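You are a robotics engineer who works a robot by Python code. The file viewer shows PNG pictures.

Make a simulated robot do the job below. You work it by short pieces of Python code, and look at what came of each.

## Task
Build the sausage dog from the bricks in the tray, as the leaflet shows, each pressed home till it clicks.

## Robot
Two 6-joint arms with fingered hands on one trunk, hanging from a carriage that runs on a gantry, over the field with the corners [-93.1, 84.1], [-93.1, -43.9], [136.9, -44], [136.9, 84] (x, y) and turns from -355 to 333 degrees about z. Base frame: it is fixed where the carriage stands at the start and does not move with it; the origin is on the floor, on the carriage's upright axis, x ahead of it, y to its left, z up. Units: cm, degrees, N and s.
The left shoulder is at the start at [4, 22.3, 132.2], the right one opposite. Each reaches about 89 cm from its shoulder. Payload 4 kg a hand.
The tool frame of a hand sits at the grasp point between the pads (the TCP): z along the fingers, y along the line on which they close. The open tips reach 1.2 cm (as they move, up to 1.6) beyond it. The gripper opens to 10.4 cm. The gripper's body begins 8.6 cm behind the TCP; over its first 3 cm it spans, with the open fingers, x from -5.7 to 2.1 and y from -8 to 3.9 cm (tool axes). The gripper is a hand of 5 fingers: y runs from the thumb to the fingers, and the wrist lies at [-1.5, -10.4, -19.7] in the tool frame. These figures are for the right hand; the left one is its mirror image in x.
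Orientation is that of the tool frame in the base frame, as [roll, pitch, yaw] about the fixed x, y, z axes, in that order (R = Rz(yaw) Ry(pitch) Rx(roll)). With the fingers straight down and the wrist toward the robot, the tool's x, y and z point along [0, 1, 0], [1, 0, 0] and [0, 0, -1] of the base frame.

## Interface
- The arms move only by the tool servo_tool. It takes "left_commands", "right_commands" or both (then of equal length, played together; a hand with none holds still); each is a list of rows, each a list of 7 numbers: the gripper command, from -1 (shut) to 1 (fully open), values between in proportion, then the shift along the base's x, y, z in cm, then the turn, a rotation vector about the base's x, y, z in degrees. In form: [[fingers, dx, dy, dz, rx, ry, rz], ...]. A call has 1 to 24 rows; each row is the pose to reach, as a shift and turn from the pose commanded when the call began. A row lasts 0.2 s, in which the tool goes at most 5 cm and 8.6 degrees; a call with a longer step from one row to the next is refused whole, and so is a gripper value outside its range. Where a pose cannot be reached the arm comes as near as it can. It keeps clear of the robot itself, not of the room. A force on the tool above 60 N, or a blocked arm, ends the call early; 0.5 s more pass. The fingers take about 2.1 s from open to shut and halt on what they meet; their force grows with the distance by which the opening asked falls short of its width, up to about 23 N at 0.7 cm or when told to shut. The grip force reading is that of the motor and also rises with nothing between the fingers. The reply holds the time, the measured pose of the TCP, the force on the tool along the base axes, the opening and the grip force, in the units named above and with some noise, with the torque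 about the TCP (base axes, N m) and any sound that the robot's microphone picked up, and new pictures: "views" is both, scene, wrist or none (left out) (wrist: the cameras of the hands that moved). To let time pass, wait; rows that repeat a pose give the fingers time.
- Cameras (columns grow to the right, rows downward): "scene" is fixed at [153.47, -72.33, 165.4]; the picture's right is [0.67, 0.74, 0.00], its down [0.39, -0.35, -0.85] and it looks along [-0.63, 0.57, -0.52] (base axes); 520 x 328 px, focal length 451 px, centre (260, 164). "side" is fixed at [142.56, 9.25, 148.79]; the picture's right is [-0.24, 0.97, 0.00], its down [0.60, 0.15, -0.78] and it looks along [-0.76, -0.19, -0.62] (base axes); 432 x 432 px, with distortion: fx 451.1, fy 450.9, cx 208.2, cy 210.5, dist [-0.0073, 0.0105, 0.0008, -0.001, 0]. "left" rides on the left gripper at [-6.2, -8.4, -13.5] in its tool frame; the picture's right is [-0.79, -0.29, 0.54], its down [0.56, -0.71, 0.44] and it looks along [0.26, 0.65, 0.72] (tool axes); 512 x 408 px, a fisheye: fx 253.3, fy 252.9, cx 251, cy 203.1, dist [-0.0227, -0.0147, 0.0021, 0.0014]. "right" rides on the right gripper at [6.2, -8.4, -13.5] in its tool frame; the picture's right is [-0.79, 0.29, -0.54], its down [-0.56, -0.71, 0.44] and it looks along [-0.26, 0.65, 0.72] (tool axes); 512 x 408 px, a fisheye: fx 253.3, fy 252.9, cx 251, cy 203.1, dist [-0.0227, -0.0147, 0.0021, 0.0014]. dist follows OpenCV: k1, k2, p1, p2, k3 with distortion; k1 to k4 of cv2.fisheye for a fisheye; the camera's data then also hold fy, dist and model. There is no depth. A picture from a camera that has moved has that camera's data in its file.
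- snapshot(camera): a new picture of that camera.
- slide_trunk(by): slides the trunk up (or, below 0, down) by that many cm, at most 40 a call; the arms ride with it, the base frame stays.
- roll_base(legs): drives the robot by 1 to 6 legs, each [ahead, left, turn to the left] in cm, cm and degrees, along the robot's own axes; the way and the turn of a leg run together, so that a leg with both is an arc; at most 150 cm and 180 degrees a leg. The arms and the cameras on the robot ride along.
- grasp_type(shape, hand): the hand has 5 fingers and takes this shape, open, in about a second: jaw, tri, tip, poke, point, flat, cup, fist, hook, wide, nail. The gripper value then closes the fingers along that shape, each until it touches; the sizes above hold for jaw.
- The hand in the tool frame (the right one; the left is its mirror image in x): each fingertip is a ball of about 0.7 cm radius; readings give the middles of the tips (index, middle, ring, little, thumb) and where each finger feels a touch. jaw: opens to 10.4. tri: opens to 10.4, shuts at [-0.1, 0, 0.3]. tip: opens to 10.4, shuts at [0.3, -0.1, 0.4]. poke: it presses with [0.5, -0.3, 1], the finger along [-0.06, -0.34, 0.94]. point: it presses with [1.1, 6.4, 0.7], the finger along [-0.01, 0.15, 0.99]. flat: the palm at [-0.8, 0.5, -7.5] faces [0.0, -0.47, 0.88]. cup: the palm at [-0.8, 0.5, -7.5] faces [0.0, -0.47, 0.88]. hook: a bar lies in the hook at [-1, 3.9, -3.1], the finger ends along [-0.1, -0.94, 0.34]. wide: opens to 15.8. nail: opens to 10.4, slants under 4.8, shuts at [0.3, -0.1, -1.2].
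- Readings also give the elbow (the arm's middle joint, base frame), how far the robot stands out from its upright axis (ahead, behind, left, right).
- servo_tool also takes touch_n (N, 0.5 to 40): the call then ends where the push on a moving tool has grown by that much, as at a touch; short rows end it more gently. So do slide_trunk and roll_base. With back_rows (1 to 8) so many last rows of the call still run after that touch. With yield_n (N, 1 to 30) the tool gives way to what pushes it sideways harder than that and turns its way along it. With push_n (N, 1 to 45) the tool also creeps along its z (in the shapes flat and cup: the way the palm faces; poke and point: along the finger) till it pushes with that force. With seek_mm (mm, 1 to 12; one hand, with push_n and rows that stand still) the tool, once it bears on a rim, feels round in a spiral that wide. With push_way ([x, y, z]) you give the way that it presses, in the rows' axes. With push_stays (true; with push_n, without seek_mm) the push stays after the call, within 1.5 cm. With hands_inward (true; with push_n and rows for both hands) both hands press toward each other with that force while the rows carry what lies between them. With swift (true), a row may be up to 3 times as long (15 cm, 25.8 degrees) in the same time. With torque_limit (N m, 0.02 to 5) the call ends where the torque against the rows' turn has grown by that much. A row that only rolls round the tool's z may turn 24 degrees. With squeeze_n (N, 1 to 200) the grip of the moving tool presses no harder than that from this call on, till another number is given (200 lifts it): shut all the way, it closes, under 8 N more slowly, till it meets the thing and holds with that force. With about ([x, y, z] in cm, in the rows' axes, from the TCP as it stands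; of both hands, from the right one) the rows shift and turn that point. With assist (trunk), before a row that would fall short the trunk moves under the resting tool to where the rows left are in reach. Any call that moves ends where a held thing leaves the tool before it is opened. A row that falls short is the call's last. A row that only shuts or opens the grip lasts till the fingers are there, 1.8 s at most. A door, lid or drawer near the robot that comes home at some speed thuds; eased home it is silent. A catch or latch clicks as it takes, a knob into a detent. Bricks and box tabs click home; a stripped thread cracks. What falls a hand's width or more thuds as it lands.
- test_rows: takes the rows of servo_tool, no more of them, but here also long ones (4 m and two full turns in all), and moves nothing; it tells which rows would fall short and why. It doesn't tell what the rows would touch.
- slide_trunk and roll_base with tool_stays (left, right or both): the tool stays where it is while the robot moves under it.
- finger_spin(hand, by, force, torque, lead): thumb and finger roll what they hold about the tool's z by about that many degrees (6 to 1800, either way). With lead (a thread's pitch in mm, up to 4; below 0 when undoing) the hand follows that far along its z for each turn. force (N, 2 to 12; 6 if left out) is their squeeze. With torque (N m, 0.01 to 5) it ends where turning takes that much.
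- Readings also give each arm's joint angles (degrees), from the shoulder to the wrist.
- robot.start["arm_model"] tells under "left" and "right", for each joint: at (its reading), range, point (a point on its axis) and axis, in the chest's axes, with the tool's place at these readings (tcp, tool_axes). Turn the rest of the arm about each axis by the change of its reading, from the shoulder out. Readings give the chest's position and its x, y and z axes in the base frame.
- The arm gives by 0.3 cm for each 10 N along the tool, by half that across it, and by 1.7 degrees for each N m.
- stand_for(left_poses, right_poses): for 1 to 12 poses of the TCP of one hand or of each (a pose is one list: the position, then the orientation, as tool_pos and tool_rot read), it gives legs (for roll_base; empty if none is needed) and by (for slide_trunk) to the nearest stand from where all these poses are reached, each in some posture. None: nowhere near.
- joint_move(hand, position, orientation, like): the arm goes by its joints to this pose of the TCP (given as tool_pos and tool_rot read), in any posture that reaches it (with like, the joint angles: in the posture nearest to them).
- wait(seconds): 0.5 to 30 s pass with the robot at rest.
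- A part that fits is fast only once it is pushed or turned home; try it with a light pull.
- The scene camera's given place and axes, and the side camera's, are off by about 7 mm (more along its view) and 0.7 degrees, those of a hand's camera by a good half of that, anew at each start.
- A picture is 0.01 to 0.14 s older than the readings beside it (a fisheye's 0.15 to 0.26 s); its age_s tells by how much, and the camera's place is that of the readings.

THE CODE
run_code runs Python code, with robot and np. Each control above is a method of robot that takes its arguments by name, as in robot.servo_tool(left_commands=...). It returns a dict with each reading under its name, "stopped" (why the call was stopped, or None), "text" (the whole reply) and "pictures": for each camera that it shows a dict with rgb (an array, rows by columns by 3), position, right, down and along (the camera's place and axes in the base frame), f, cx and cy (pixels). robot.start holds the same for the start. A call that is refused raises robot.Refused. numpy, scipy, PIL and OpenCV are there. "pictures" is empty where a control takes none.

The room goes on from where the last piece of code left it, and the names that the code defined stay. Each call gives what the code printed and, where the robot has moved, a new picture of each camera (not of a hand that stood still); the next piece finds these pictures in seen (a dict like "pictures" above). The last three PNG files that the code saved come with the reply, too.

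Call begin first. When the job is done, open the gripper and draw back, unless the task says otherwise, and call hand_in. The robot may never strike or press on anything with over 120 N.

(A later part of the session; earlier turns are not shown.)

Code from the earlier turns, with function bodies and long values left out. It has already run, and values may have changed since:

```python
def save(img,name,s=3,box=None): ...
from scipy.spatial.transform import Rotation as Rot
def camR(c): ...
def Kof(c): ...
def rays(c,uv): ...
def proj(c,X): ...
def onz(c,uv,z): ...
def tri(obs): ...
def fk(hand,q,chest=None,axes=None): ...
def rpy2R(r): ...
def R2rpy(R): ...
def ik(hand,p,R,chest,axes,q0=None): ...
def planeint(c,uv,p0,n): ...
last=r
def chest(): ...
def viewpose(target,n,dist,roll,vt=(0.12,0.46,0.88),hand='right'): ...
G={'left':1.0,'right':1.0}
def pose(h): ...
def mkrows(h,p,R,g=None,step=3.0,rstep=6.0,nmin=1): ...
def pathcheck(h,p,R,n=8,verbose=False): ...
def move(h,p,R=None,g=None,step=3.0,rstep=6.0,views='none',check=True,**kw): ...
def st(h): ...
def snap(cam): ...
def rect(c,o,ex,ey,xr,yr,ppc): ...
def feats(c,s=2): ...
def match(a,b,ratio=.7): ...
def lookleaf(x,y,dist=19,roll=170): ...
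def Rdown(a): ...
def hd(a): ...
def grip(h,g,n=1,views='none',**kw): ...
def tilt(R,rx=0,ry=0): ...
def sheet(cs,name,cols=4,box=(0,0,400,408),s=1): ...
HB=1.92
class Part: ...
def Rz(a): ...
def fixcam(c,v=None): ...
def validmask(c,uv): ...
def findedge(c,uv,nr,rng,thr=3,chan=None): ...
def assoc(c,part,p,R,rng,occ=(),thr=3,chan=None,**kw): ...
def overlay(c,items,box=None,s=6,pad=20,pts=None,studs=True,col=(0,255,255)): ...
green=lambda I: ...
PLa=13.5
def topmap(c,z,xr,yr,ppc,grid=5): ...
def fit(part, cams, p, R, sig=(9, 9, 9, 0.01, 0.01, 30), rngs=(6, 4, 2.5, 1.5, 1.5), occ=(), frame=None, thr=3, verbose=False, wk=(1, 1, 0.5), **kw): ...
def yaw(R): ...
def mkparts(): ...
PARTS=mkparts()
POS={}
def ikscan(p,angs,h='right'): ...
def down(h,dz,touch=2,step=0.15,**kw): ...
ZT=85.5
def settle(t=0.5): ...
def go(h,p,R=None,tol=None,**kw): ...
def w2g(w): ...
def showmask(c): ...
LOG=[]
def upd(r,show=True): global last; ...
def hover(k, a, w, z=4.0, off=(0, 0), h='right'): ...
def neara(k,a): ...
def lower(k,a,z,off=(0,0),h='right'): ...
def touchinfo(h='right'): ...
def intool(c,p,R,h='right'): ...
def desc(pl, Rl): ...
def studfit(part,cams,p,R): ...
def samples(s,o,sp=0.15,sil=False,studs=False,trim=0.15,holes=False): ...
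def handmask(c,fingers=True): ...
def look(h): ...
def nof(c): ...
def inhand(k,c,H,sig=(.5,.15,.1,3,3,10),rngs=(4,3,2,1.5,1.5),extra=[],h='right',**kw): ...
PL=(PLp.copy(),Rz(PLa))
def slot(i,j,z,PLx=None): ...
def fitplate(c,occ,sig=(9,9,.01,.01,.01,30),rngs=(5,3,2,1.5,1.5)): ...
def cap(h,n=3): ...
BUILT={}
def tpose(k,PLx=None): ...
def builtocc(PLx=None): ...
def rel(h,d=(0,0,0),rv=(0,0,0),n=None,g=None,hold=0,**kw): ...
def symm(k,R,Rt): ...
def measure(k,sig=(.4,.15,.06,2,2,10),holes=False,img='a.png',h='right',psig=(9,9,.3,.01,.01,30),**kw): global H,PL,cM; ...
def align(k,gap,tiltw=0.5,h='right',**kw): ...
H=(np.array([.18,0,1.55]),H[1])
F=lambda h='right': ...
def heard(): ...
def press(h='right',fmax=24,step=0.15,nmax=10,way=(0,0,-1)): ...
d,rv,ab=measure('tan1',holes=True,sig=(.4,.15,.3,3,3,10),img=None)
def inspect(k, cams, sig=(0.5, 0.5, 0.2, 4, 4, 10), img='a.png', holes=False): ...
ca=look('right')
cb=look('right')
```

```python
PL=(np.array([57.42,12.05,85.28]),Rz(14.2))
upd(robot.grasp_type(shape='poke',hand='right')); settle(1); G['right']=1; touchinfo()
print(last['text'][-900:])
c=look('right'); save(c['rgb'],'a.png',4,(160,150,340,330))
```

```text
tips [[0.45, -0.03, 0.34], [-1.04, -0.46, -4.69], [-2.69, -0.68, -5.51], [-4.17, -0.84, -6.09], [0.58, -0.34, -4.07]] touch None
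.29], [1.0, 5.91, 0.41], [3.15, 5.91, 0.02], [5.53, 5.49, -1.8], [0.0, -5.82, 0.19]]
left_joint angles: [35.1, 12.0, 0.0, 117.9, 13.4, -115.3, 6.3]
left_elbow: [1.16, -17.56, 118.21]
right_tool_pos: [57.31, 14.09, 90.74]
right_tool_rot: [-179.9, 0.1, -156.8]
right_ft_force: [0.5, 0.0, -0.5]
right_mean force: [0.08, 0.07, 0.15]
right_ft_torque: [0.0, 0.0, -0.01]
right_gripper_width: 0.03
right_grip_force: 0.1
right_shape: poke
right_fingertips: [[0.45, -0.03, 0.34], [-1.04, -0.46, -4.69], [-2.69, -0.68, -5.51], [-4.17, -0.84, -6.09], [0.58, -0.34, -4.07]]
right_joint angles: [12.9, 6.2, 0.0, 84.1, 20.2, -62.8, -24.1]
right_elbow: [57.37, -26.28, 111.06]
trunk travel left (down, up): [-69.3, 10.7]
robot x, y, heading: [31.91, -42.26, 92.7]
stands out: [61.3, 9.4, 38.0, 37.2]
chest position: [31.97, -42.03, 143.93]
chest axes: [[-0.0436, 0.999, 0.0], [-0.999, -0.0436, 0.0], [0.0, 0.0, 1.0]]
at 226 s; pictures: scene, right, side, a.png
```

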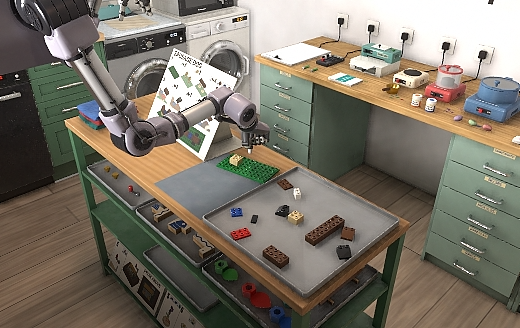

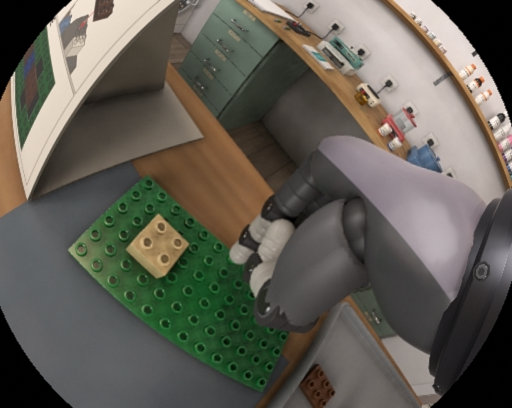

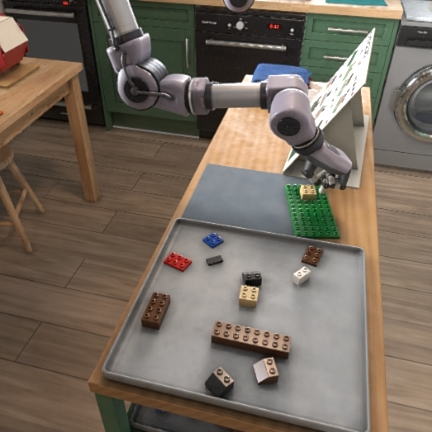

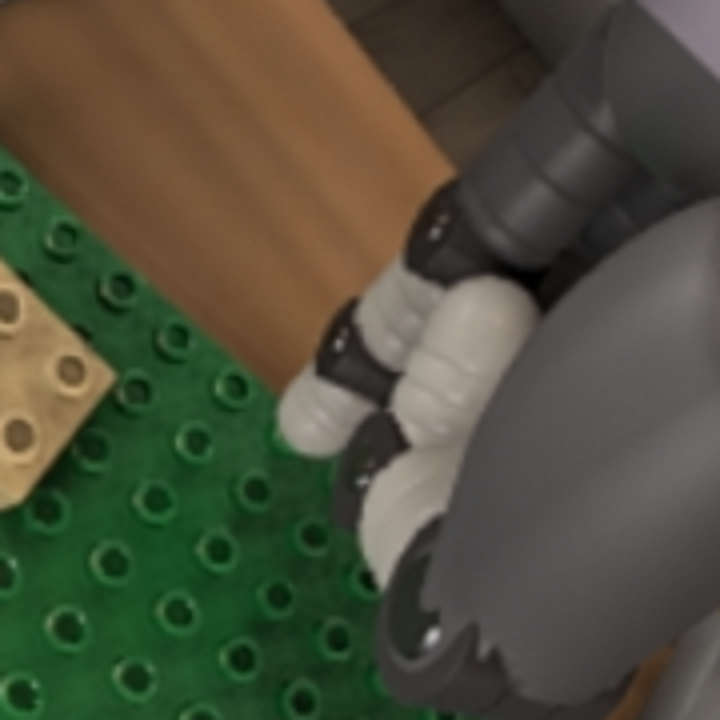

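```python
POKE=np.array([0.45,-0.03,0.34])
def Rpoke(a,t=17): 
    R=Rdown(a)@Rot.from_euler('x',-t,degrees=True).as_matrix(); return R
print(Rpoke(104)@[-0.06,-0.34,0.94])
def pokeat(X,a=None,up=1.2,t=17,h='right'):
    # X: point on the top face; the ball's middle goes 0.7+up over it
    a=yaw(PL[1])+90 if a is None else a
    R=Rpoke(a,t); go(h,X+[0,0,0.7+up]-R@POKE,R,step=1.5)
    c=look(h); q,Q=c[h+'_pose']; PLc=fitplate(c,builtocc(),sig=(9,9,.3,.01,.01,30))
    Xc=PLc[0]+PLc[1]@PL[1].T@(X-PL[0]); d=Xc-(q+Q@POKE); print('ball to point',d@PL[1])
    if np.linalg.norm(d[:2])<1: rel(h,[d[0],d[1],0])
    return c
BUILT['tan1']=1
c=pokeat(slot(2.55,3,HB+.2))
rel('right',(0,0,-1.6),n=12,touch_n=2.5); F(); touchinfo()
print(press(fmax=22,step=.25,nmax=8)); touchinfo()
```

```text
[ 0.07 -0.03 -1.  ]
plate [57.41 12.03 85.29] 14.19 [0.1] [145] moved [-0.01 -0.02  0.01] sd [0.01 0.02 0.04 0.01 0.01 0.11]
ball to point [-0.08  0.08 -2.1 ]
  >> 231.2 stopped in row 11 (right hand): the force on the tool changed by as much as was asked; the commanded pose now lies on the row's line, as far along as the tool got
   t 231.2 pos [52.51, 10.68, 89.19] rot [163.2, 0.1, -165.6] F [-0.2, -1.0, 0.7] T [-0.01, 0.01, -0.02] w 0.03 gf 0.0
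  tips [[0.45, -0.03, 0.34], [-1.04, -0.46, -4.69], [-2.69, -0.68, -5.51], [-4.17, -0.84, -6.09], [0.58, -0.34, -4.07]] touch [[0.45, 0.23, 1.1], None, None, None, None]
   t 232.3 pos [52.44, 10.93, 89.13] rot [162.9, 0.1, -165.6] F [-2.0, -2.0, 6.1] T [0.03, 0.05, 0.0] w 0.03 gf 0.0
   t 233.2 pos [52.36, 10.82, 89.03] rot [162.8, 0.0, -165.5] F [-1.7, -1.2, 7.8] T [0.05, 0.09, 0.04] w 0.03 gf 0.1
   t 234.1 pos [52.4, 10.86, 89.03] rot [162.7, 0.0, -165.7] F [-2.6, -1.8, 10.0] T [0.04, 0.12, 0.03] w 0.03 gf 0.0
   t 235.0 pos [52.47, 10.96, 89.01] rot [162.4, -0.2, -165.7] F [-2.3, -4.0, 15.8] T [0.04, 0.16, 0.05] w 0.03 gf 0.1
   t 235.9 pos [52.46, 11.0, 89.01] rot [162.3, -0.3, -165.7] F [-4.1, -3.3, 19.2] T [0.06, 0.21, 0.0] w 0.03 gf 0.0
  >> 237.2 heard: click
   t 237.2 pos [52.37, 11.19, 88.94] rot [162.2, -0.3, -165.8] F [-6.4, -2.2, 19.6] T [-0.04, 0.21, 0.03] w 0.03 gf 0.0
True
  tips [[0.49, -0.25, 0.17], [-1.04, -0.46, -4.69], [-2.69, -0.68, -5.51], [-4.17, -0.84, -6.09], [0.58, -0.34, -4.07]] touch [[0.55, -0.15, 0.92], None, None, None, None]
at 237 s; pictures: scene, right, side
```

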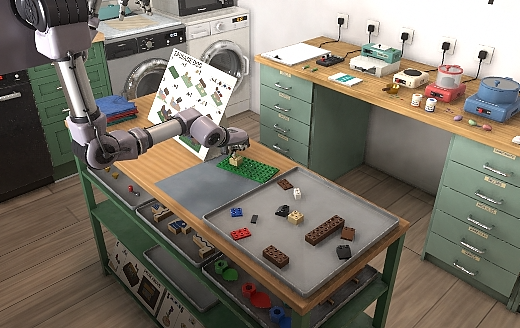

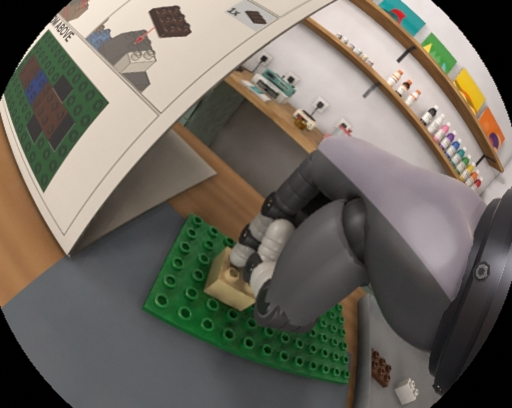

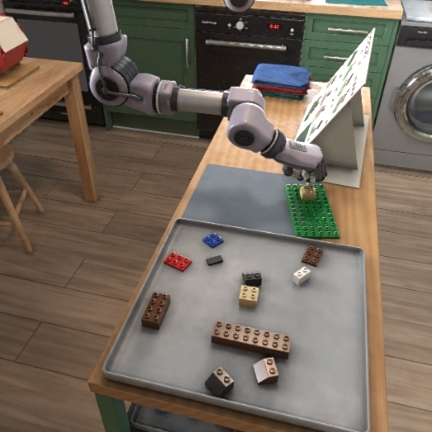

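```python
rel('right',(0,0,4.5),n=8); F()
ca=look('right')
go('right',slot(7,4,5.5),Rdown(PLa+95)); cb=look('right')
_=inspect('tan1',[ca,cb],holes=True)
```

```text
t 239.2 pos [52.62, 10.68, 92.11] rot [163.2, 0.1, -165.6] F [-0.2, 0.6, -0.3] T [-0.01, 0.0, -0.01] w 0.03 gf 0.0
plate [57.5  11.97 85.32] 14.52 [0.12] [155] moved [ 0.08 -0.08  0.04] sd [0.01 0.02 0.04 0.01 0.01 0.11]
plate [57.55 11.78 85.18] 14.47 [0.1] [185] moved [ 0.13 -0.27 -0.1 ] sd [0.01 0.01 0.03 0.01 0.01 0.1 ]
tan1 off seat [ 0.    0.05 -0.06] turn [ 1.49 -0.34  0.12] [0.13, 0.18] [197, 169] [0.02 0.02 0.02 0.5  0.51 0.34]
at 242 s; pictures: scene, right, side, a.png
```

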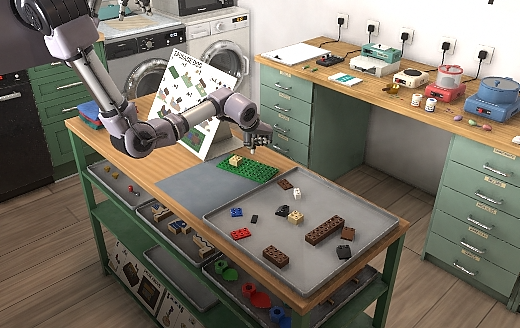

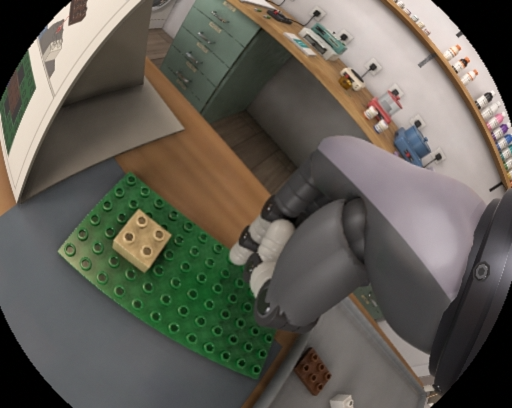

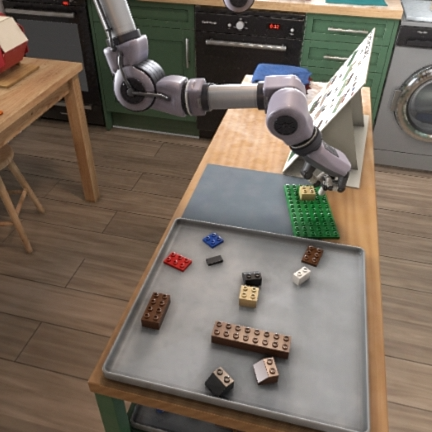

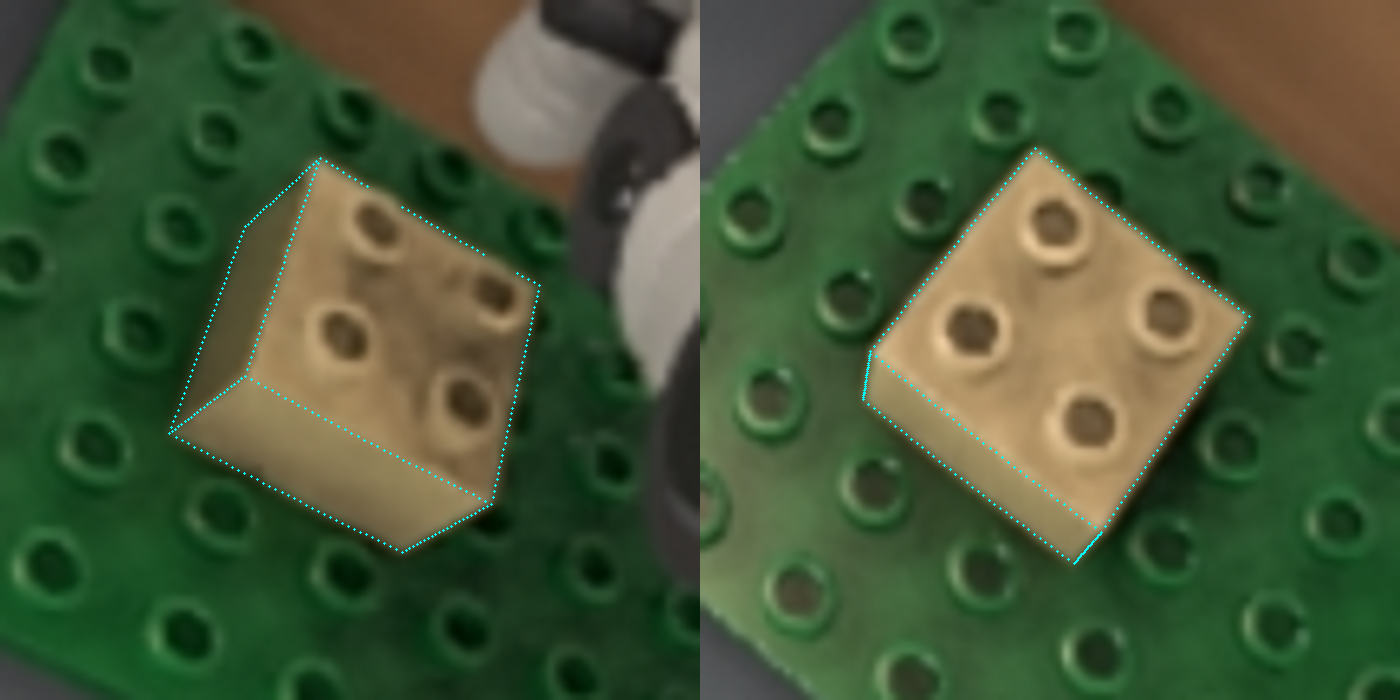

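```python
PL=(np.array([57.5,11.92,85.27]),Rz(14.5))
def shape(s,h='right'):
    upd(robot.grasp_type(shape=s,hand=h)); G[h]=1
def lower(k,a,z,off=(0,0),h='right',img='a.png',zfix=True):
    # visual: fit the piece in the picture, then move by the difference
    for stage in(1.5,0):
        c=look(h); q,Q=c[h+'_pose']
        p,R=fit(PARTS[k],[nof(c) if False else c],(*POS[k][0][:2],ZT),POS[k][1],sig=(9,9,.01,.01,.01,30),rngs=(4,3,2,1.5,1.5))
        print(' ',k,p,round(yaw(R),1),fit.med,fit.n)
        if np.linalg.norm((p-POS[k][0])[:2])>.6 or fit.n[0]<25: raise Exception('piece not where expected')
        POS[k]=(p,R); Rg=Rdown(neara(k,a)); t=p+Rg@np.array([off[0],off[1],0]); t[2]=ZT+z+stage
        zq=(q[2]+c[h+'_read'][0][2])/2; d=t-np.array([q[0],q[1],zq]); rv=np.degrees(Rot.from_matrix(Rg@Q.T).as_rotvec())
        if stage: rel(h,d,rv)
        else:
            rel(h,[d[0],d[1],0]); rel(h,[0,0,d[2]],n=8,touch_n=4)
    c=look(h); F(h); q,Q=c[h+'_pose']
    p,R=fit(PARTS[k],[nof(c)],(*POS[k][0][:2],ZT),POS[k][1],sig=(9,9,.01,.01,.01,30),rngs=(4,3,2,1.5,1.5))
    Hh=intool(c,p,R,h); print('before closing',desc(*Hh),fit.med,fit.n)
    if img: save(overlay(c,[(PARTS[k],p,R)],s=600,pad=30),img,1)
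    return Hh
def take(k,sq=20,lift=5,h='right',holes=False,img='b.png'):
    global H
    grip(h,-1,2,squeeze_n=6); F(h); touchinfo(h)
    grip(h,-1,2,squeeze_n=sq); F(h); touchinfo(h)
    rel(h,(0,0,lift),n=int(lift/.7)); F(h); touchinfo(h)
    c=look(h); H,p,R=inhand(k,c,(H[0]*[1,0,1],H[1]),sig=(.4,.15,.08,3,3,10),holes=holes,h=h)
    save(overlay(c,[(PARTS[k],p,R)],s=600,pad=25,studs=False),img,1)
go('right',(72,8,96),Rdown(95)); shape('tri')
ok,c=hover('tan2',93.5,4.8,z=5,off=(0.05,0))
if ok: H=lower('tan2',93.5,1.85,off=(0.05,0)); take('tan2',holes=True)
```

```text
tan2 [87.58  3.28 85.5 ] 3.2 [0.19] [137] moved [-0.08  0.14 -0.11] -0.9
  tan2 [87.58  3.29 85.5 ] 3.3 [0.19] [137]
  tan2 [87.57  3.26 85.5 ] 3.5 [0.16] [131]
   t 255.9 pos [87.56, 3.43, 87.37] rot [-179.9, 0.0, -176.6] F [-0.1, 0.2, -0.5] T [0.02, 0.01, -0.03] w 4.69 gf 0.0
before closing pos [-0.14 -0.06  1.92] tilt(x,y) [0.14 0.11] twist -0.1 [0.29] [113]
   t 257.4 pos [87.57, 3.43, 87.39] rot [-179.9, 0.0, -176.6] F [-0.2, -1.1, 1.0] T [-0.03, -0.02, 0.01] w 2.62 gf 6.0
  tips [[0.67, 1.97, 0.42], [-1.01, 1.94, 0.41], [-2.64, -0.69, -5.77], [-4.14, -0.96, -6.4], [0.04, -2.33, 0.32]] touch [[0.69, 1.44, 0.39], [-1.04, 1.39, 0.39], None, None, [0.0, -1.67, 0.31]]
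   t 258.3 pos [87.57, 3.43, 87.39] rot [-179.9, 0.0, -176.6] F [-0.4, -0.5, 0.7] T [0.01, -0.02, 0.02] w 2.36 gf 20.2
  tips [[0.7, 1.82, 0.44], [-0.99, 1.81, 0.27], [-2.7, -0.63, -6.49], [-4.21, -0.99, -6.94], [-0.13, -2.25, 0.29]] touch [[0.74, 1.44, 0.46], [-0.98, 1.38, 0.28], None, None, [-0.08, -1.74, 0.3]]
   t 260.1 pos [87.63, 3.35, 92.47] rot [-179.9, 0.1, -176.6] F [0.2, 0.1, 0.1] T [-0.01, 0.02, 0.02] w 2.36 gf 20.1
  tips [[0.7, 1.82, 0.44], [-0.99, 1.81, 0.27], [-2.76, -0.54, -6.67], [-4.23, -0.86, -7.02], [-0.13, -2.25, 0.29]] touch [[0.73, 1.43, 0.38], [-0.93, 1.42, 0.36], None, None, [-0.01, -1.68, 0.26]]
in hand pos [-0.21 -0.02  1.89] tilt(x,y) [-0.59  0.09] twist -2.7 [0.16] [134] [0.03 0.05 0.06 0.82 0.56 0.45]
at 261 s; pictures: scene, right, side, a.png, b.png
```

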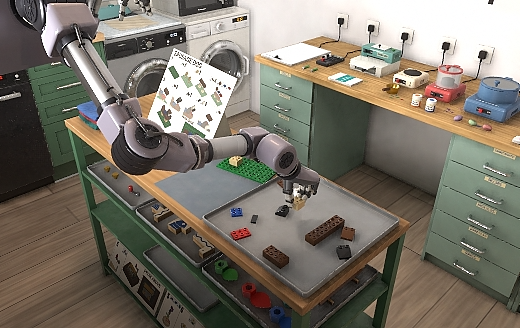

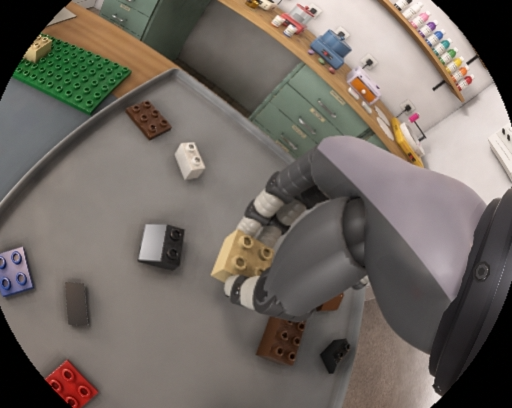

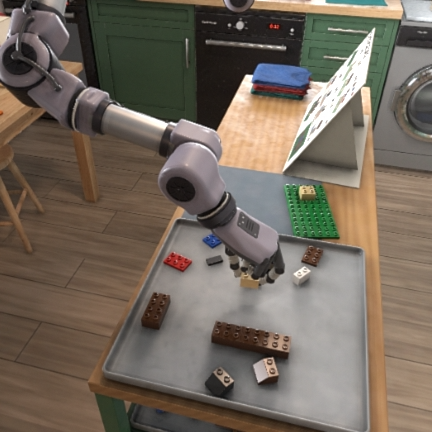

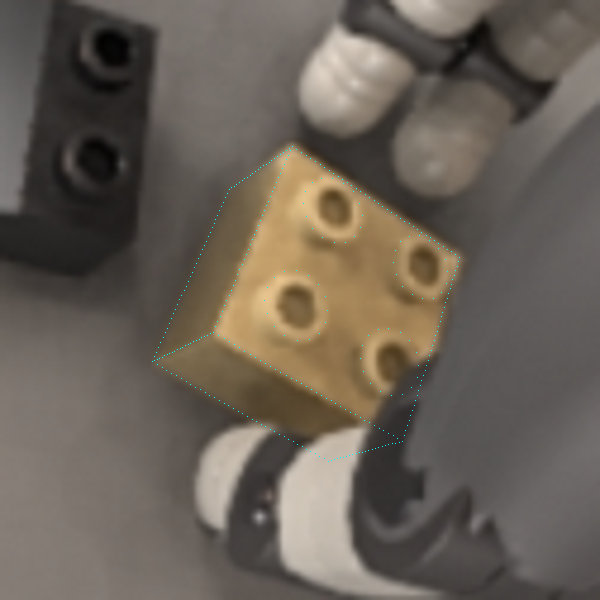

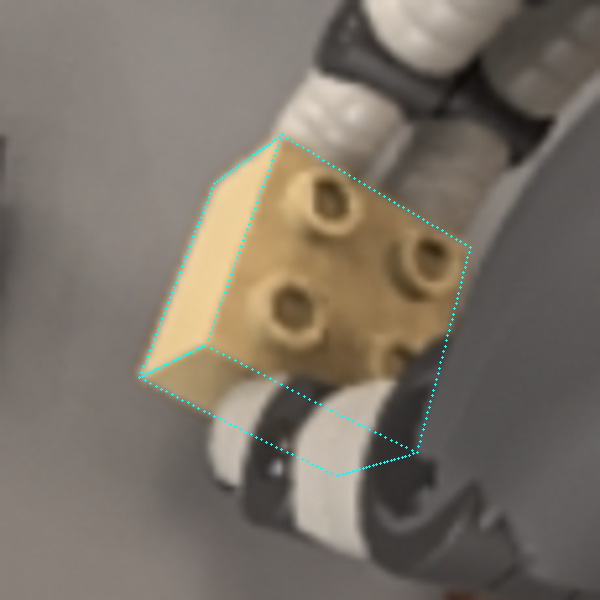

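```python
def carry(k,a,gap=2.0,via=None,h='right'):
    tp,tR=tpose(k); Rg=Rdown(a); Rb=symm(k,Rg@H[1],tR); dR=Rz(yaw(tR)-yaw(Rb)); Rg=dR@Rg
    t=tp-Rg@H[0]
    q=pose(h)[0]
    if via is not None:
        for v in via: go(h,*v)
    go(h,[t[0],t[1],max(t[2]+gap+3,95)],Rg); go(h,t+[0,0,gap],Rg,step=1.2)
def fine(k,gap=0.7,n=3,h='right',**kw):
    ds=[]
    for i in range(n):
        d,rv,ab=measure(k,h=h,**kw)
        if i==0: rel(h,d+[0,0,gap],rv*[.7,.7,1],about=[float(x) for x in ab])
        elif abs(rv[2])>1.2 and i<n-1: rel(h,d+[0,0,gap],rv*[0,0,.8],about=[float(x) for x in ab])
        elif np.linalg.norm(d[:2])>.05: rel(h,(d+[0,0,gap])*.8)
def touchdown(k,dz=0.9,h='right',**kw):
    rel(h,[0,0,-dz],n=12,touch_n=3); F(h); return measure(k,h=h,**kw)
carry('tan2',104.5); fine('tan2',holes=True); _=touchdown('tan2',holes=True)
```

```text
in hand pos [-0.19 -0.1   1.87] tilt(x,y) [-1.79 -0.28] twist -1.9 [0.17] [133] [0.02 0.04 0.05 0.79 0.56 0.48]
plate [57.55 11.82 85.32] 14.58 [0.1] [178] moved [ 0.05 -0.1   0.05] sd [0.02 0.01 0.03 0.01 0.01 0.09]
to go (plate axes) [ 0.16 -0.04 -2.2 ] turn [0.07 1.85 0.91]
in hand pos [-0.13 -0.12  1.85] tilt(x,y) [-1.26 -0.05] twist -0.9 [0.15] [133] [0.02 0.04 0.05 0.82 0.55 0.46]
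plate [57.54 11.82 85.35] 14.45 [0.09] [171] moved [ 0.04 -0.1   0.08] sd [0.02 0.01 0.02 0.01 0.01 0.09]
to go (plate axes) [ 0.05 -0.13 -0.85] turn [ 0.24 -0.11  1.11]
in hand pos [-0.17 -0.13  1.83] tilt(x,y) [-1.25 -0.13] twist -2.0 [0.18] [132] [0.02 0.04 0.05 0.84 0.55 0.47]
plate [57.54 11.79 85.29] 14.57 [0.12] [170] moved [ 0.04 -0.13  0.02] sd [0.02 0.01 0.03 0.01 0.01 0.09]
to go (plate axes) [-0.04 -0.02 -0.65] turn [ 0.27 -0.1  -0.  ]
  >> 271.1 stopped in row 9 (right hand): the force on the tool changed by as much as was asked; the commanded pose now lies on the row's line, as far along as the tool got
   t 271.1 pos [60.95, 12.65, 87.78] rot [-179.9, -1.4, -167.4] F [-0.2, 0.1, 0.9] T [0.03, -0.02, 0.02] w 2.35 gf 19.9
in hand pos [-0.17 -0.14  1.82] tilt(x,y) [-1.69  0.18] twist -1.6 [0.18] [131] [0.02 0.04 0.05 0.83 0.55 0.45]
plate [57.63 11.87 85.29] 14.47 [0.12] [163] moved [ 0.13 -0.05  0.02] sd [0.02 0.01 0.02 0.01 0.01 0.08]
to go (plate axes) [-0.28  0.12 -0.25] turn [-0.07  0.28  0.39]
at 272 s; pictures: scene, right, side, a.png
```

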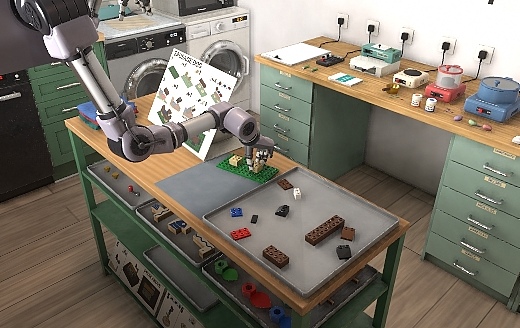

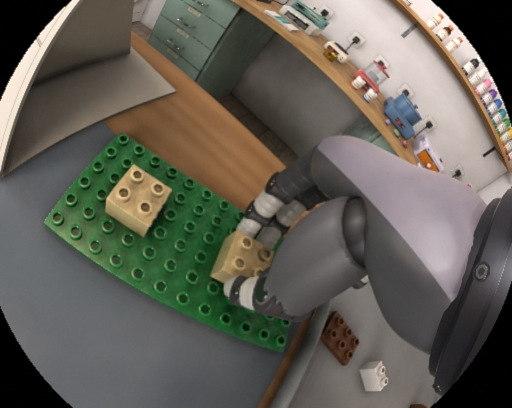

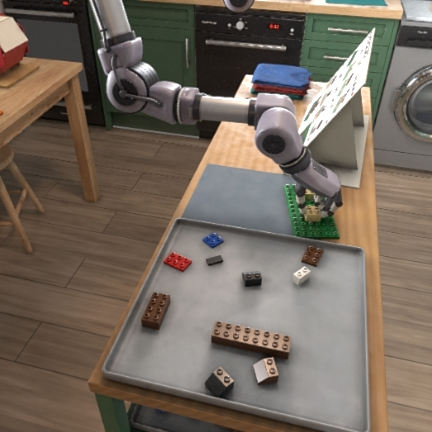

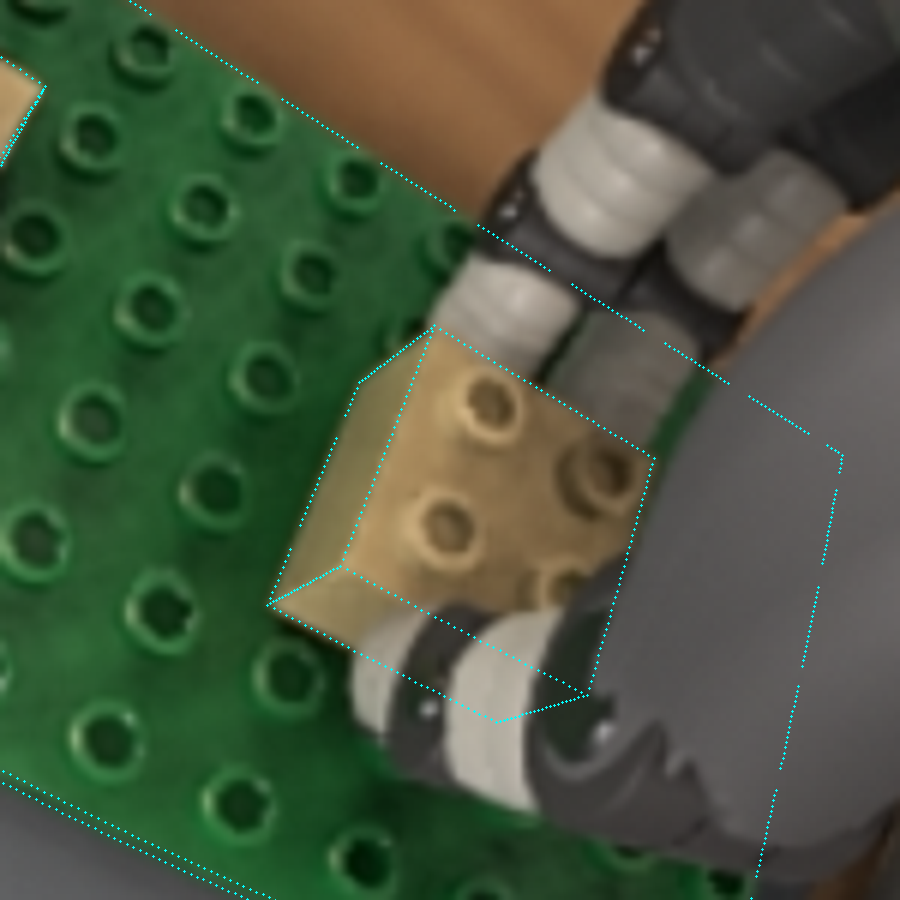

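```python
rel('right',PL[1]@[-0.2,0.1,0.2]); 
for i in range(3):
    d,rv,ab=measure('tan2',holes=True); F()
    if np.linalg.norm(d[:2])<.07: break
    rel('right',[d[0]*.8,d[1]*.8,0])
```

```text
in hand pos [-0.16 -0.15  1.8 ] tilt(x,y) [-1.29  0.2 ] twist -1.7 [0.17] [133] [0.02 0.04 0.05 0.82 0.55 0.46]
plate [57.56 11.86 85.28] 14.56 [0.12] [163] moved [ 0.06 -0.06  0.01] sd [0.02 0.01 0.03 0.01 0.01 0.08]
to go (plate axes) [ 0.04  0.08 -0.46] turn [-0.09  0.01  0.31]
   t 272.8 pos [60.6, 12.53, 88.16] rot [-179.9, -1.4, -167.4] F [0.0, 0.1, -0.2] T [0.03, 0.0, -0.01] w 2.31 gf 19.9
in hand pos [-0.16 -0.15  1.79] tilt(x,y) [-1.28  0.22] twist -1.8 [0.18] [132] [0.02 0.04 0.05 0.81 0.56 0.46]
plate [57.62 11.84 85.34] 14.58 [0.1] [166] moved [ 0.12 -0.08  0.07] sd [0.02 0.01 0.03 0.01 0.01 0.08]
to go (plate axes) [ 0.08 -0.   -0.48] turn [-0.05  0.01  0.24]
   t 273.8 pos [60.56, 12.79, 88.19] rot [-179.9, -1.4, -167.4] F [0.5, 0.7, -0.7] T [-0.04, -0.01, 0.0] w 2.31 gf 19.6
in hand pos [-0.16 -0.16  1.79] tilt(x,y) [-1.26  0.12] twist -1.7 [0.16] [132] [0.02 0.04 0.05 0.81 0.56 0.46]
plate [57.68 11.85 85.26] 14.47 [0.11] [166] moved [ 0.18 -0.07 -0.01] sd [0.02 0.01 0.03 0.01 0.01 0.09]
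to go (plate axes) [-0.01 -0.05 -0.47] turn [ 0.02 -0.16  0.3 ]
   t 274.8 pos [60.56, 12.95, 88.02] rot [-179.9, -1.4, -167.4] F [-0.3, -0.2, 0.5] T [-0.01, 0.03, 0.0] w 2.31 gf 20.4
at 275 s; pictures: scene, side, a.png
```

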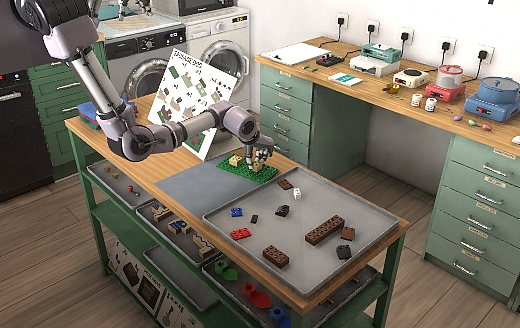

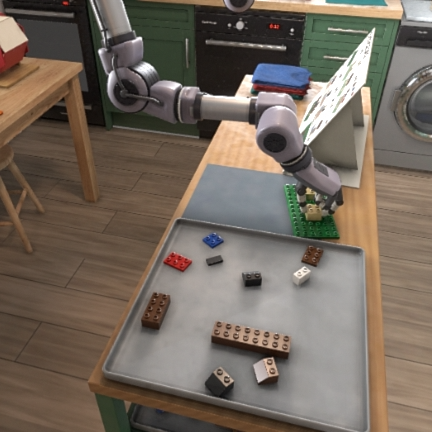

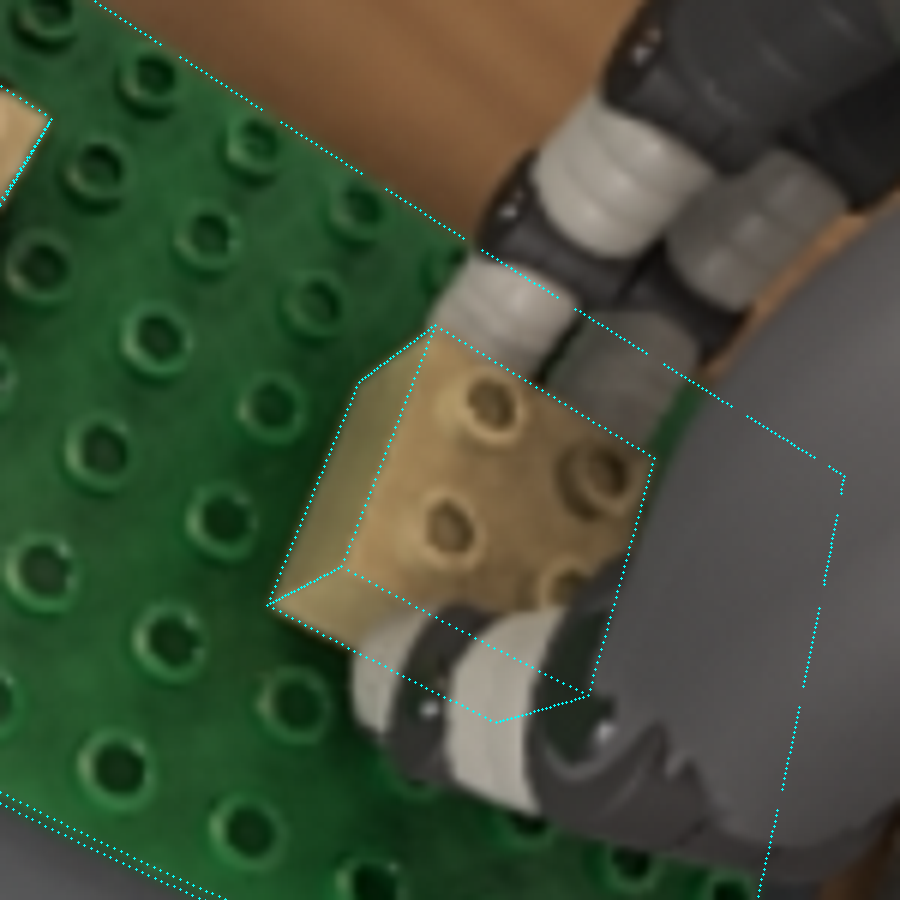

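```python
rel('right',[0,0,-0.3],n=3,hold=1); F()
d,rv,ab=measure('tan2',holes=True)
if np.linalg.norm(d[:2])<.13:
    print(press(fmax=26,step=.2,nmax=10)); touchinfo()
    d,rv,ab=measure('tan2',holes=True,sig=(.4,.15,.3,3,3,10))
```

```text
t 275.7 pos [60.56, 12.68, 87.89] rot [-180.0, -1.4, -167.4] F [-0.5, 0.7, 0.3] T [0.01, -0.02, 0.01] w 2.3 gf 19.8
in hand pos [-0.15 -0.15  1.78] tilt(x,y) [-1.36  0.1 ] twist -1.8 [0.17] [131] [0.02 0.04 0.05 0.82 0.55 0.46]
plate [57.62 11.95 85.31] 14.47 [0.1] [163] moved [0.12 0.03 0.04] sd [0.02 0.01 0.02 0.01 0.01 0.08]
to go (plate axes) [ 0.02  0.06 -0.31] turn [ 0.03 -0.    0.16]
   t 277.2 pos [60.59, 12.69, 87.84] rot [-180.0, -1.3, -167.4] F [-0.1, -1.8, 4.9] T [0.0, 0.03, -0.02] w 2.31 gf 19.8
   t 278.1 pos [60.57, 12.85, 87.77] rot [-179.9, -1.4, -167.4] F [-0.9, -2.4, 7.6] T [-0.08, -0.02, 0.02] w 2.3 gf 20.4
   t 279.0 pos [60.56, 12.85, 87.75] rot [-180.0, -1.3, -167.4] F [-0.1, -1.9, 9.3] T [-0.1, -0.01, -0.01] w 2.31 gf 20.3
   t 279.9 pos [60.6, 12.76, 87.56] rot [-179.9, -1.3, -167.4] F [0.0, -1.5, 8.8] T [-0.03, -0.03, 0.02] w 2.31 gf 20.0
  >> 280.8 heard: click
   t 280.8 pos [60.62, 12.97, 87.37] rot [-180.0, -1.3, -167.4] F [-0.6, -3.1, 12.2] T [-0.06, 0.0, 0.0] w 2.39 gf 19.8
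True
  tips [[0.65, 1.7, 0.36], [-0.99, 1.85, 0.35], [-2.71, -0.43, -6.62], [-4.23, -0.73, -7.04], [-0.02, -2.43, 0.25]] touch [[0.8, 1.32, 0.4], [-0.91, 1.25, 0.32], None, None, [0.02, -1.83, 0.3]]
in hand pos [-0.15 -0.21  1.71] tilt(x,y) [-1.54  0.48] twist -1.7 [0.15] [134] [0.03 0.06 0.09 0.83 0.56 0.49]
plate [57.66 11.85 85.28] 14.28 [0.12] [163] moved [ 0.16 -0.07  0.01] sd [0.02 0.01 0.02 0.01 0.01 0.08]
to go (plate axes) [-0.06 -0.09  0.17] turn [-0.47  0.13  0.02]
at 281 s; pictures: scene, right, side, a.png
```

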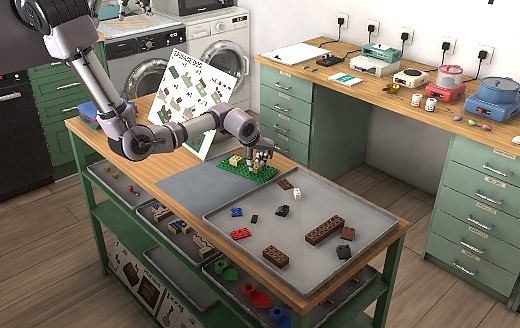

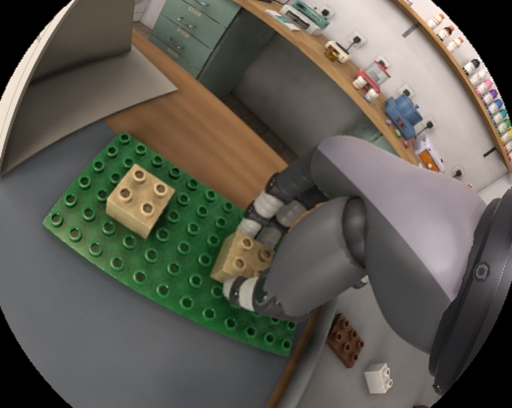

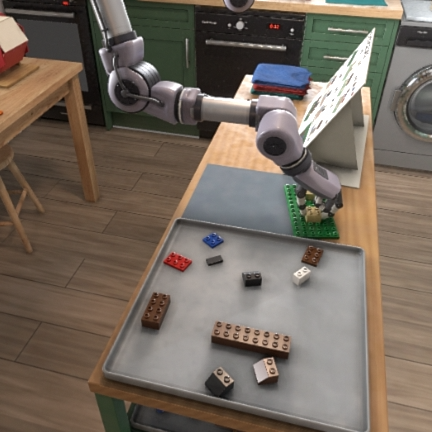

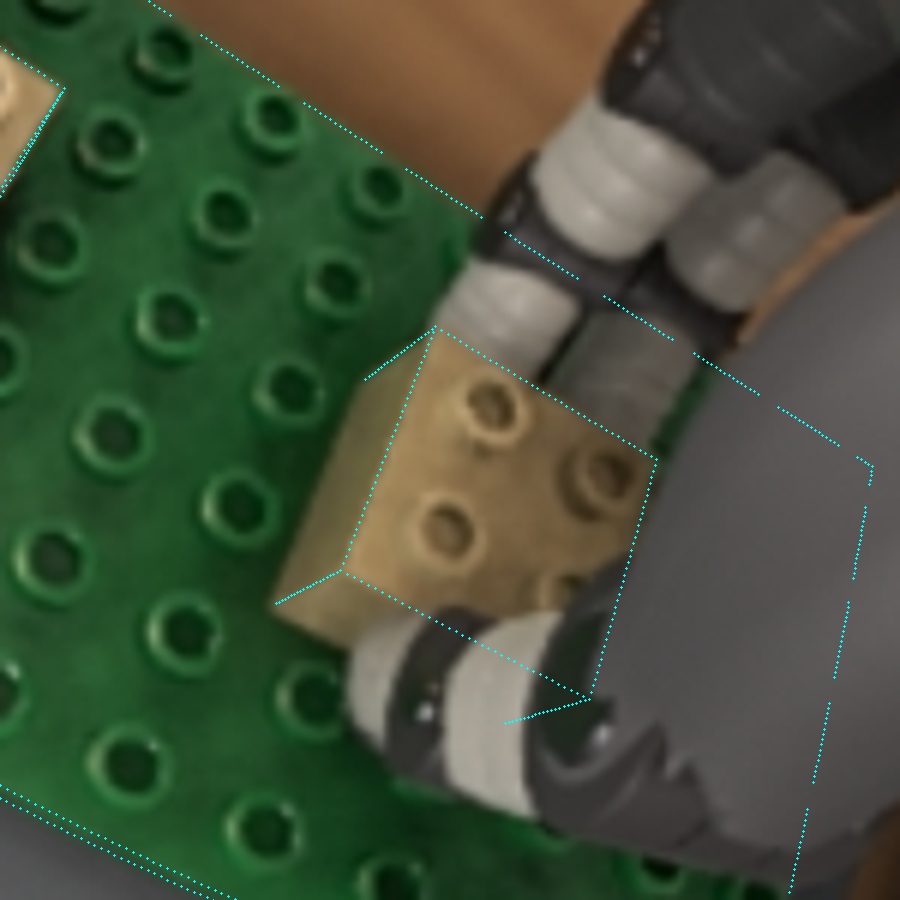

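```python
def release(w=4.4,relax=0.4,up=3,h='right'):
    rel(h,(0,0,relax),n=2,hold=1); F(h); grip(h,w2g(w),2); F(h); rel(h,(0,0,up),n=6)
rel('right',[0,0,-0.2],n=2,hold=1); F()
release(relax=0.5); BUILT['tan2']=1
ca=look('right'); go('right',slot(11.5,4.5,6),Rdown(PLa+100)); cb=look('right')
_=inspect('tan2',[ca,cb],holes=True); _=inspect('tan1',[ca,cb],holes=True,img=None)
p,R=POS['body']; print(p,yaw(R),ikscan(p+[0,0,1.8],[0,180]),ikscan(p+[0,0,9],[0,180]))
```

```text
t 282.1 pos [60.63, 12.99, 87.36] rot [-180.0, -1.3, -167.4] F [-1.5, -2.5, 12.9] T [-0.08, 0.01, -0.02] w 2.39 gf 20.4
   t 282.8 pos [60.63, 12.96, 87.41] rot [-180.0, -1.3, -167.4] F [-0.9, -0.8, 6.5] T [-0.01, 0.0, -0.02] w 2.37 gf 19.5
   t 284.9 pos [60.63, 12.95, 87.41] rot [-179.9, -1.4, -167.4] F [-0.9, 0.5, -0.7] T [-0.06, -0.03, -0.02] w 4.39 gf 0.0
plate [57.5  11.94 85.29] 14.3 [0.11] [183] moved [0.   0.02 0.02] sd [0.02 0.01 0.03 0.01 0.01 0.09]
plate [57.64 11.9  85.21] 14.33 [0.11] [232] moved [ 0.14 -0.02 -0.06] sd [0.01 0.01 0.02 0.01 0.01 0.08]
tan2 off seat [ 0.02  0.03 -0.03] turn [ 1.03 -0.33 -0.12] [0.11, 0.15] [159, 169] [0.02 0.02 0.03 0.53 0.53 0.33]
plate [57.5  11.94 85.29] 14.3 [0.11] [183] moved [0.   0.02 0.02] sd [0.02 0.01 0.03 0.01 0.01 0.09]
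plate [57.64 11.9  85.21] 14.33 [0.11] [232] moved [ 0.14 -0.02 -0.06] sd [0.01 0.01 0.02 0.01 0.01 0.08]
tan1 off seat [-0.01  0.04 -0.03] turn [ 1.58  0.2  -0.07] [0.16, 0.15] [202, 198] [0.01 0.02 0.03 0.46 0.42 0.28]
[96.71  5.35 85.37] 90.71740039711328  0:32 180:-  0:40 180:-
at 289 s; pictures: scene, right, side, a.png
```

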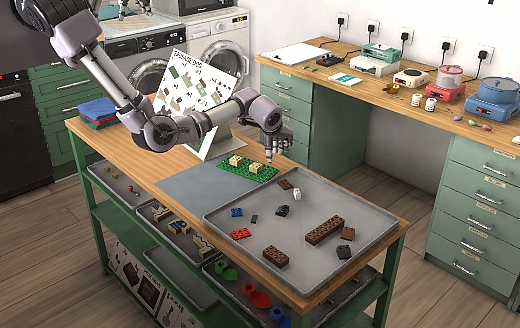

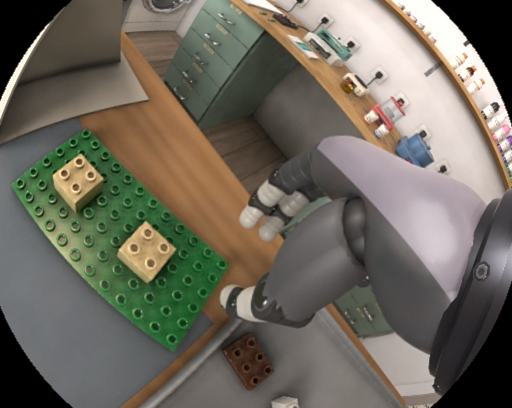

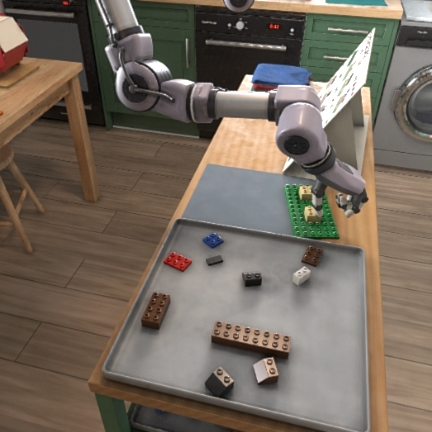

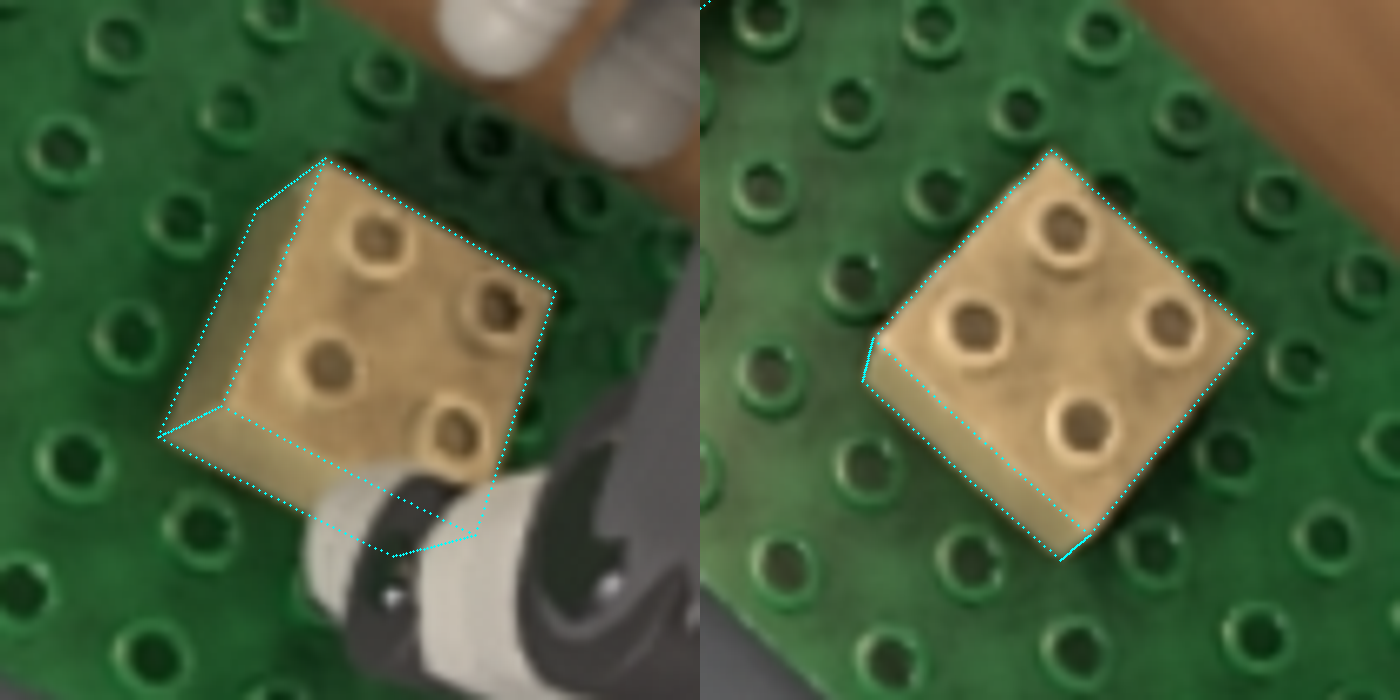

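```python
PL=(np.array([57.56,11.9,85.27]),Rz(14.3))
go('right',(76,8,97),Rdown(70))
ok,c=hover('body',0.6,4.7,z=5,off=(-0.65,0))
if ok: H=lower('body',0.6,1.8,off=(-0.65,0)); take('body',sq=20)
```

```text
body [96.9   5.26 85.5 ] 90.5 [0.33] [205] moved [ 0.2  -0.09  0.13] -0.3
  body [96.91  5.26 85.5 ] 90.5 [0.32] [205]
  body [96.91  5.28 85.5 ] 90.4 [0.32] [193]
   t 304.4 pos [96.89, 4.72, 87.44] rot [-179.8, -0.3, 90.7] F [-0.2, 0.4, 0.3] T [0.0, 0.01, -0.01] w 4.56 gf 0.0
before closing pos [0.65 0.06 2.03] tilt(x,y) [-0.24  0.18] twist 0.4 [0.34] [192]
   t 305.9 pos [96.9, 4.72, 87.44] rot [-179.8, -0.3, 90.7] F [-0.4, -0.6, -0.1] T [-0.01, 0.04, 0.01] w 2.78 gf 5.6
  tips [[0.72, 2.01, 0.39], [-0.89, 1.97, 0.34], [-2.57, -0.7, -5.78], [-4.25, -1.0, -6.45], [-0.01, -2.26, 0.28]] touch [[0.72, 1.32, 0.39], [-0.99, 1.37, 0.49], None, None, [-0.07, -1.67, 0.32]]
   t 306.8 pos [96.89, 4.72, 87.44] rot [-179.8, -0.3, 90.7] F [0.3, 0.2, 0.5] T [0.0, 0.01, 0.01] w 2.47 gf 20.2
  tips [[0.76, 1.85, 0.32], [-1.0, 1.87, 0.29], [-2.75, -0.62, -6.49], [-4.21, -0.82, -6.93], [-0.1, -2.22, 0.3]] touch [[0.64, 1.42, 0.35], [-1.03, 1.39, 0.24], None, None, [-0.14, -1.7, 0.38]]
   t 308.7 pos [96.9, 4.69, 92.63] rot [-179.9, -0.2, 90.7] F [-0.3, -0.4, -0.3] T [0.01, -0.01, 0.02] w 2.43 gf 19.7
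  tips [[0.76, 1.85, 0.32], [-1.0, 1.87, 0.29], [-2.68, -0.52, -6.64], [-4.3, -0.74, -6.97], [-0.1, -2.22, 0.3]] touch [[0.62, 1.38, 0.41], [-0.99, 1.34, 0.39], None, None, [-0.13, -1.75, 0.33]]
in hand pos [ 0.62 -0.04  2.  ] tilt(x,y) [-0.08 -0.73] twist -1.2 [0.1] [172] [0.03 0.03 0.05 0.41 0.9  0.49]
at 309 s; pictures: scene, right, side, a.png, b.png
```

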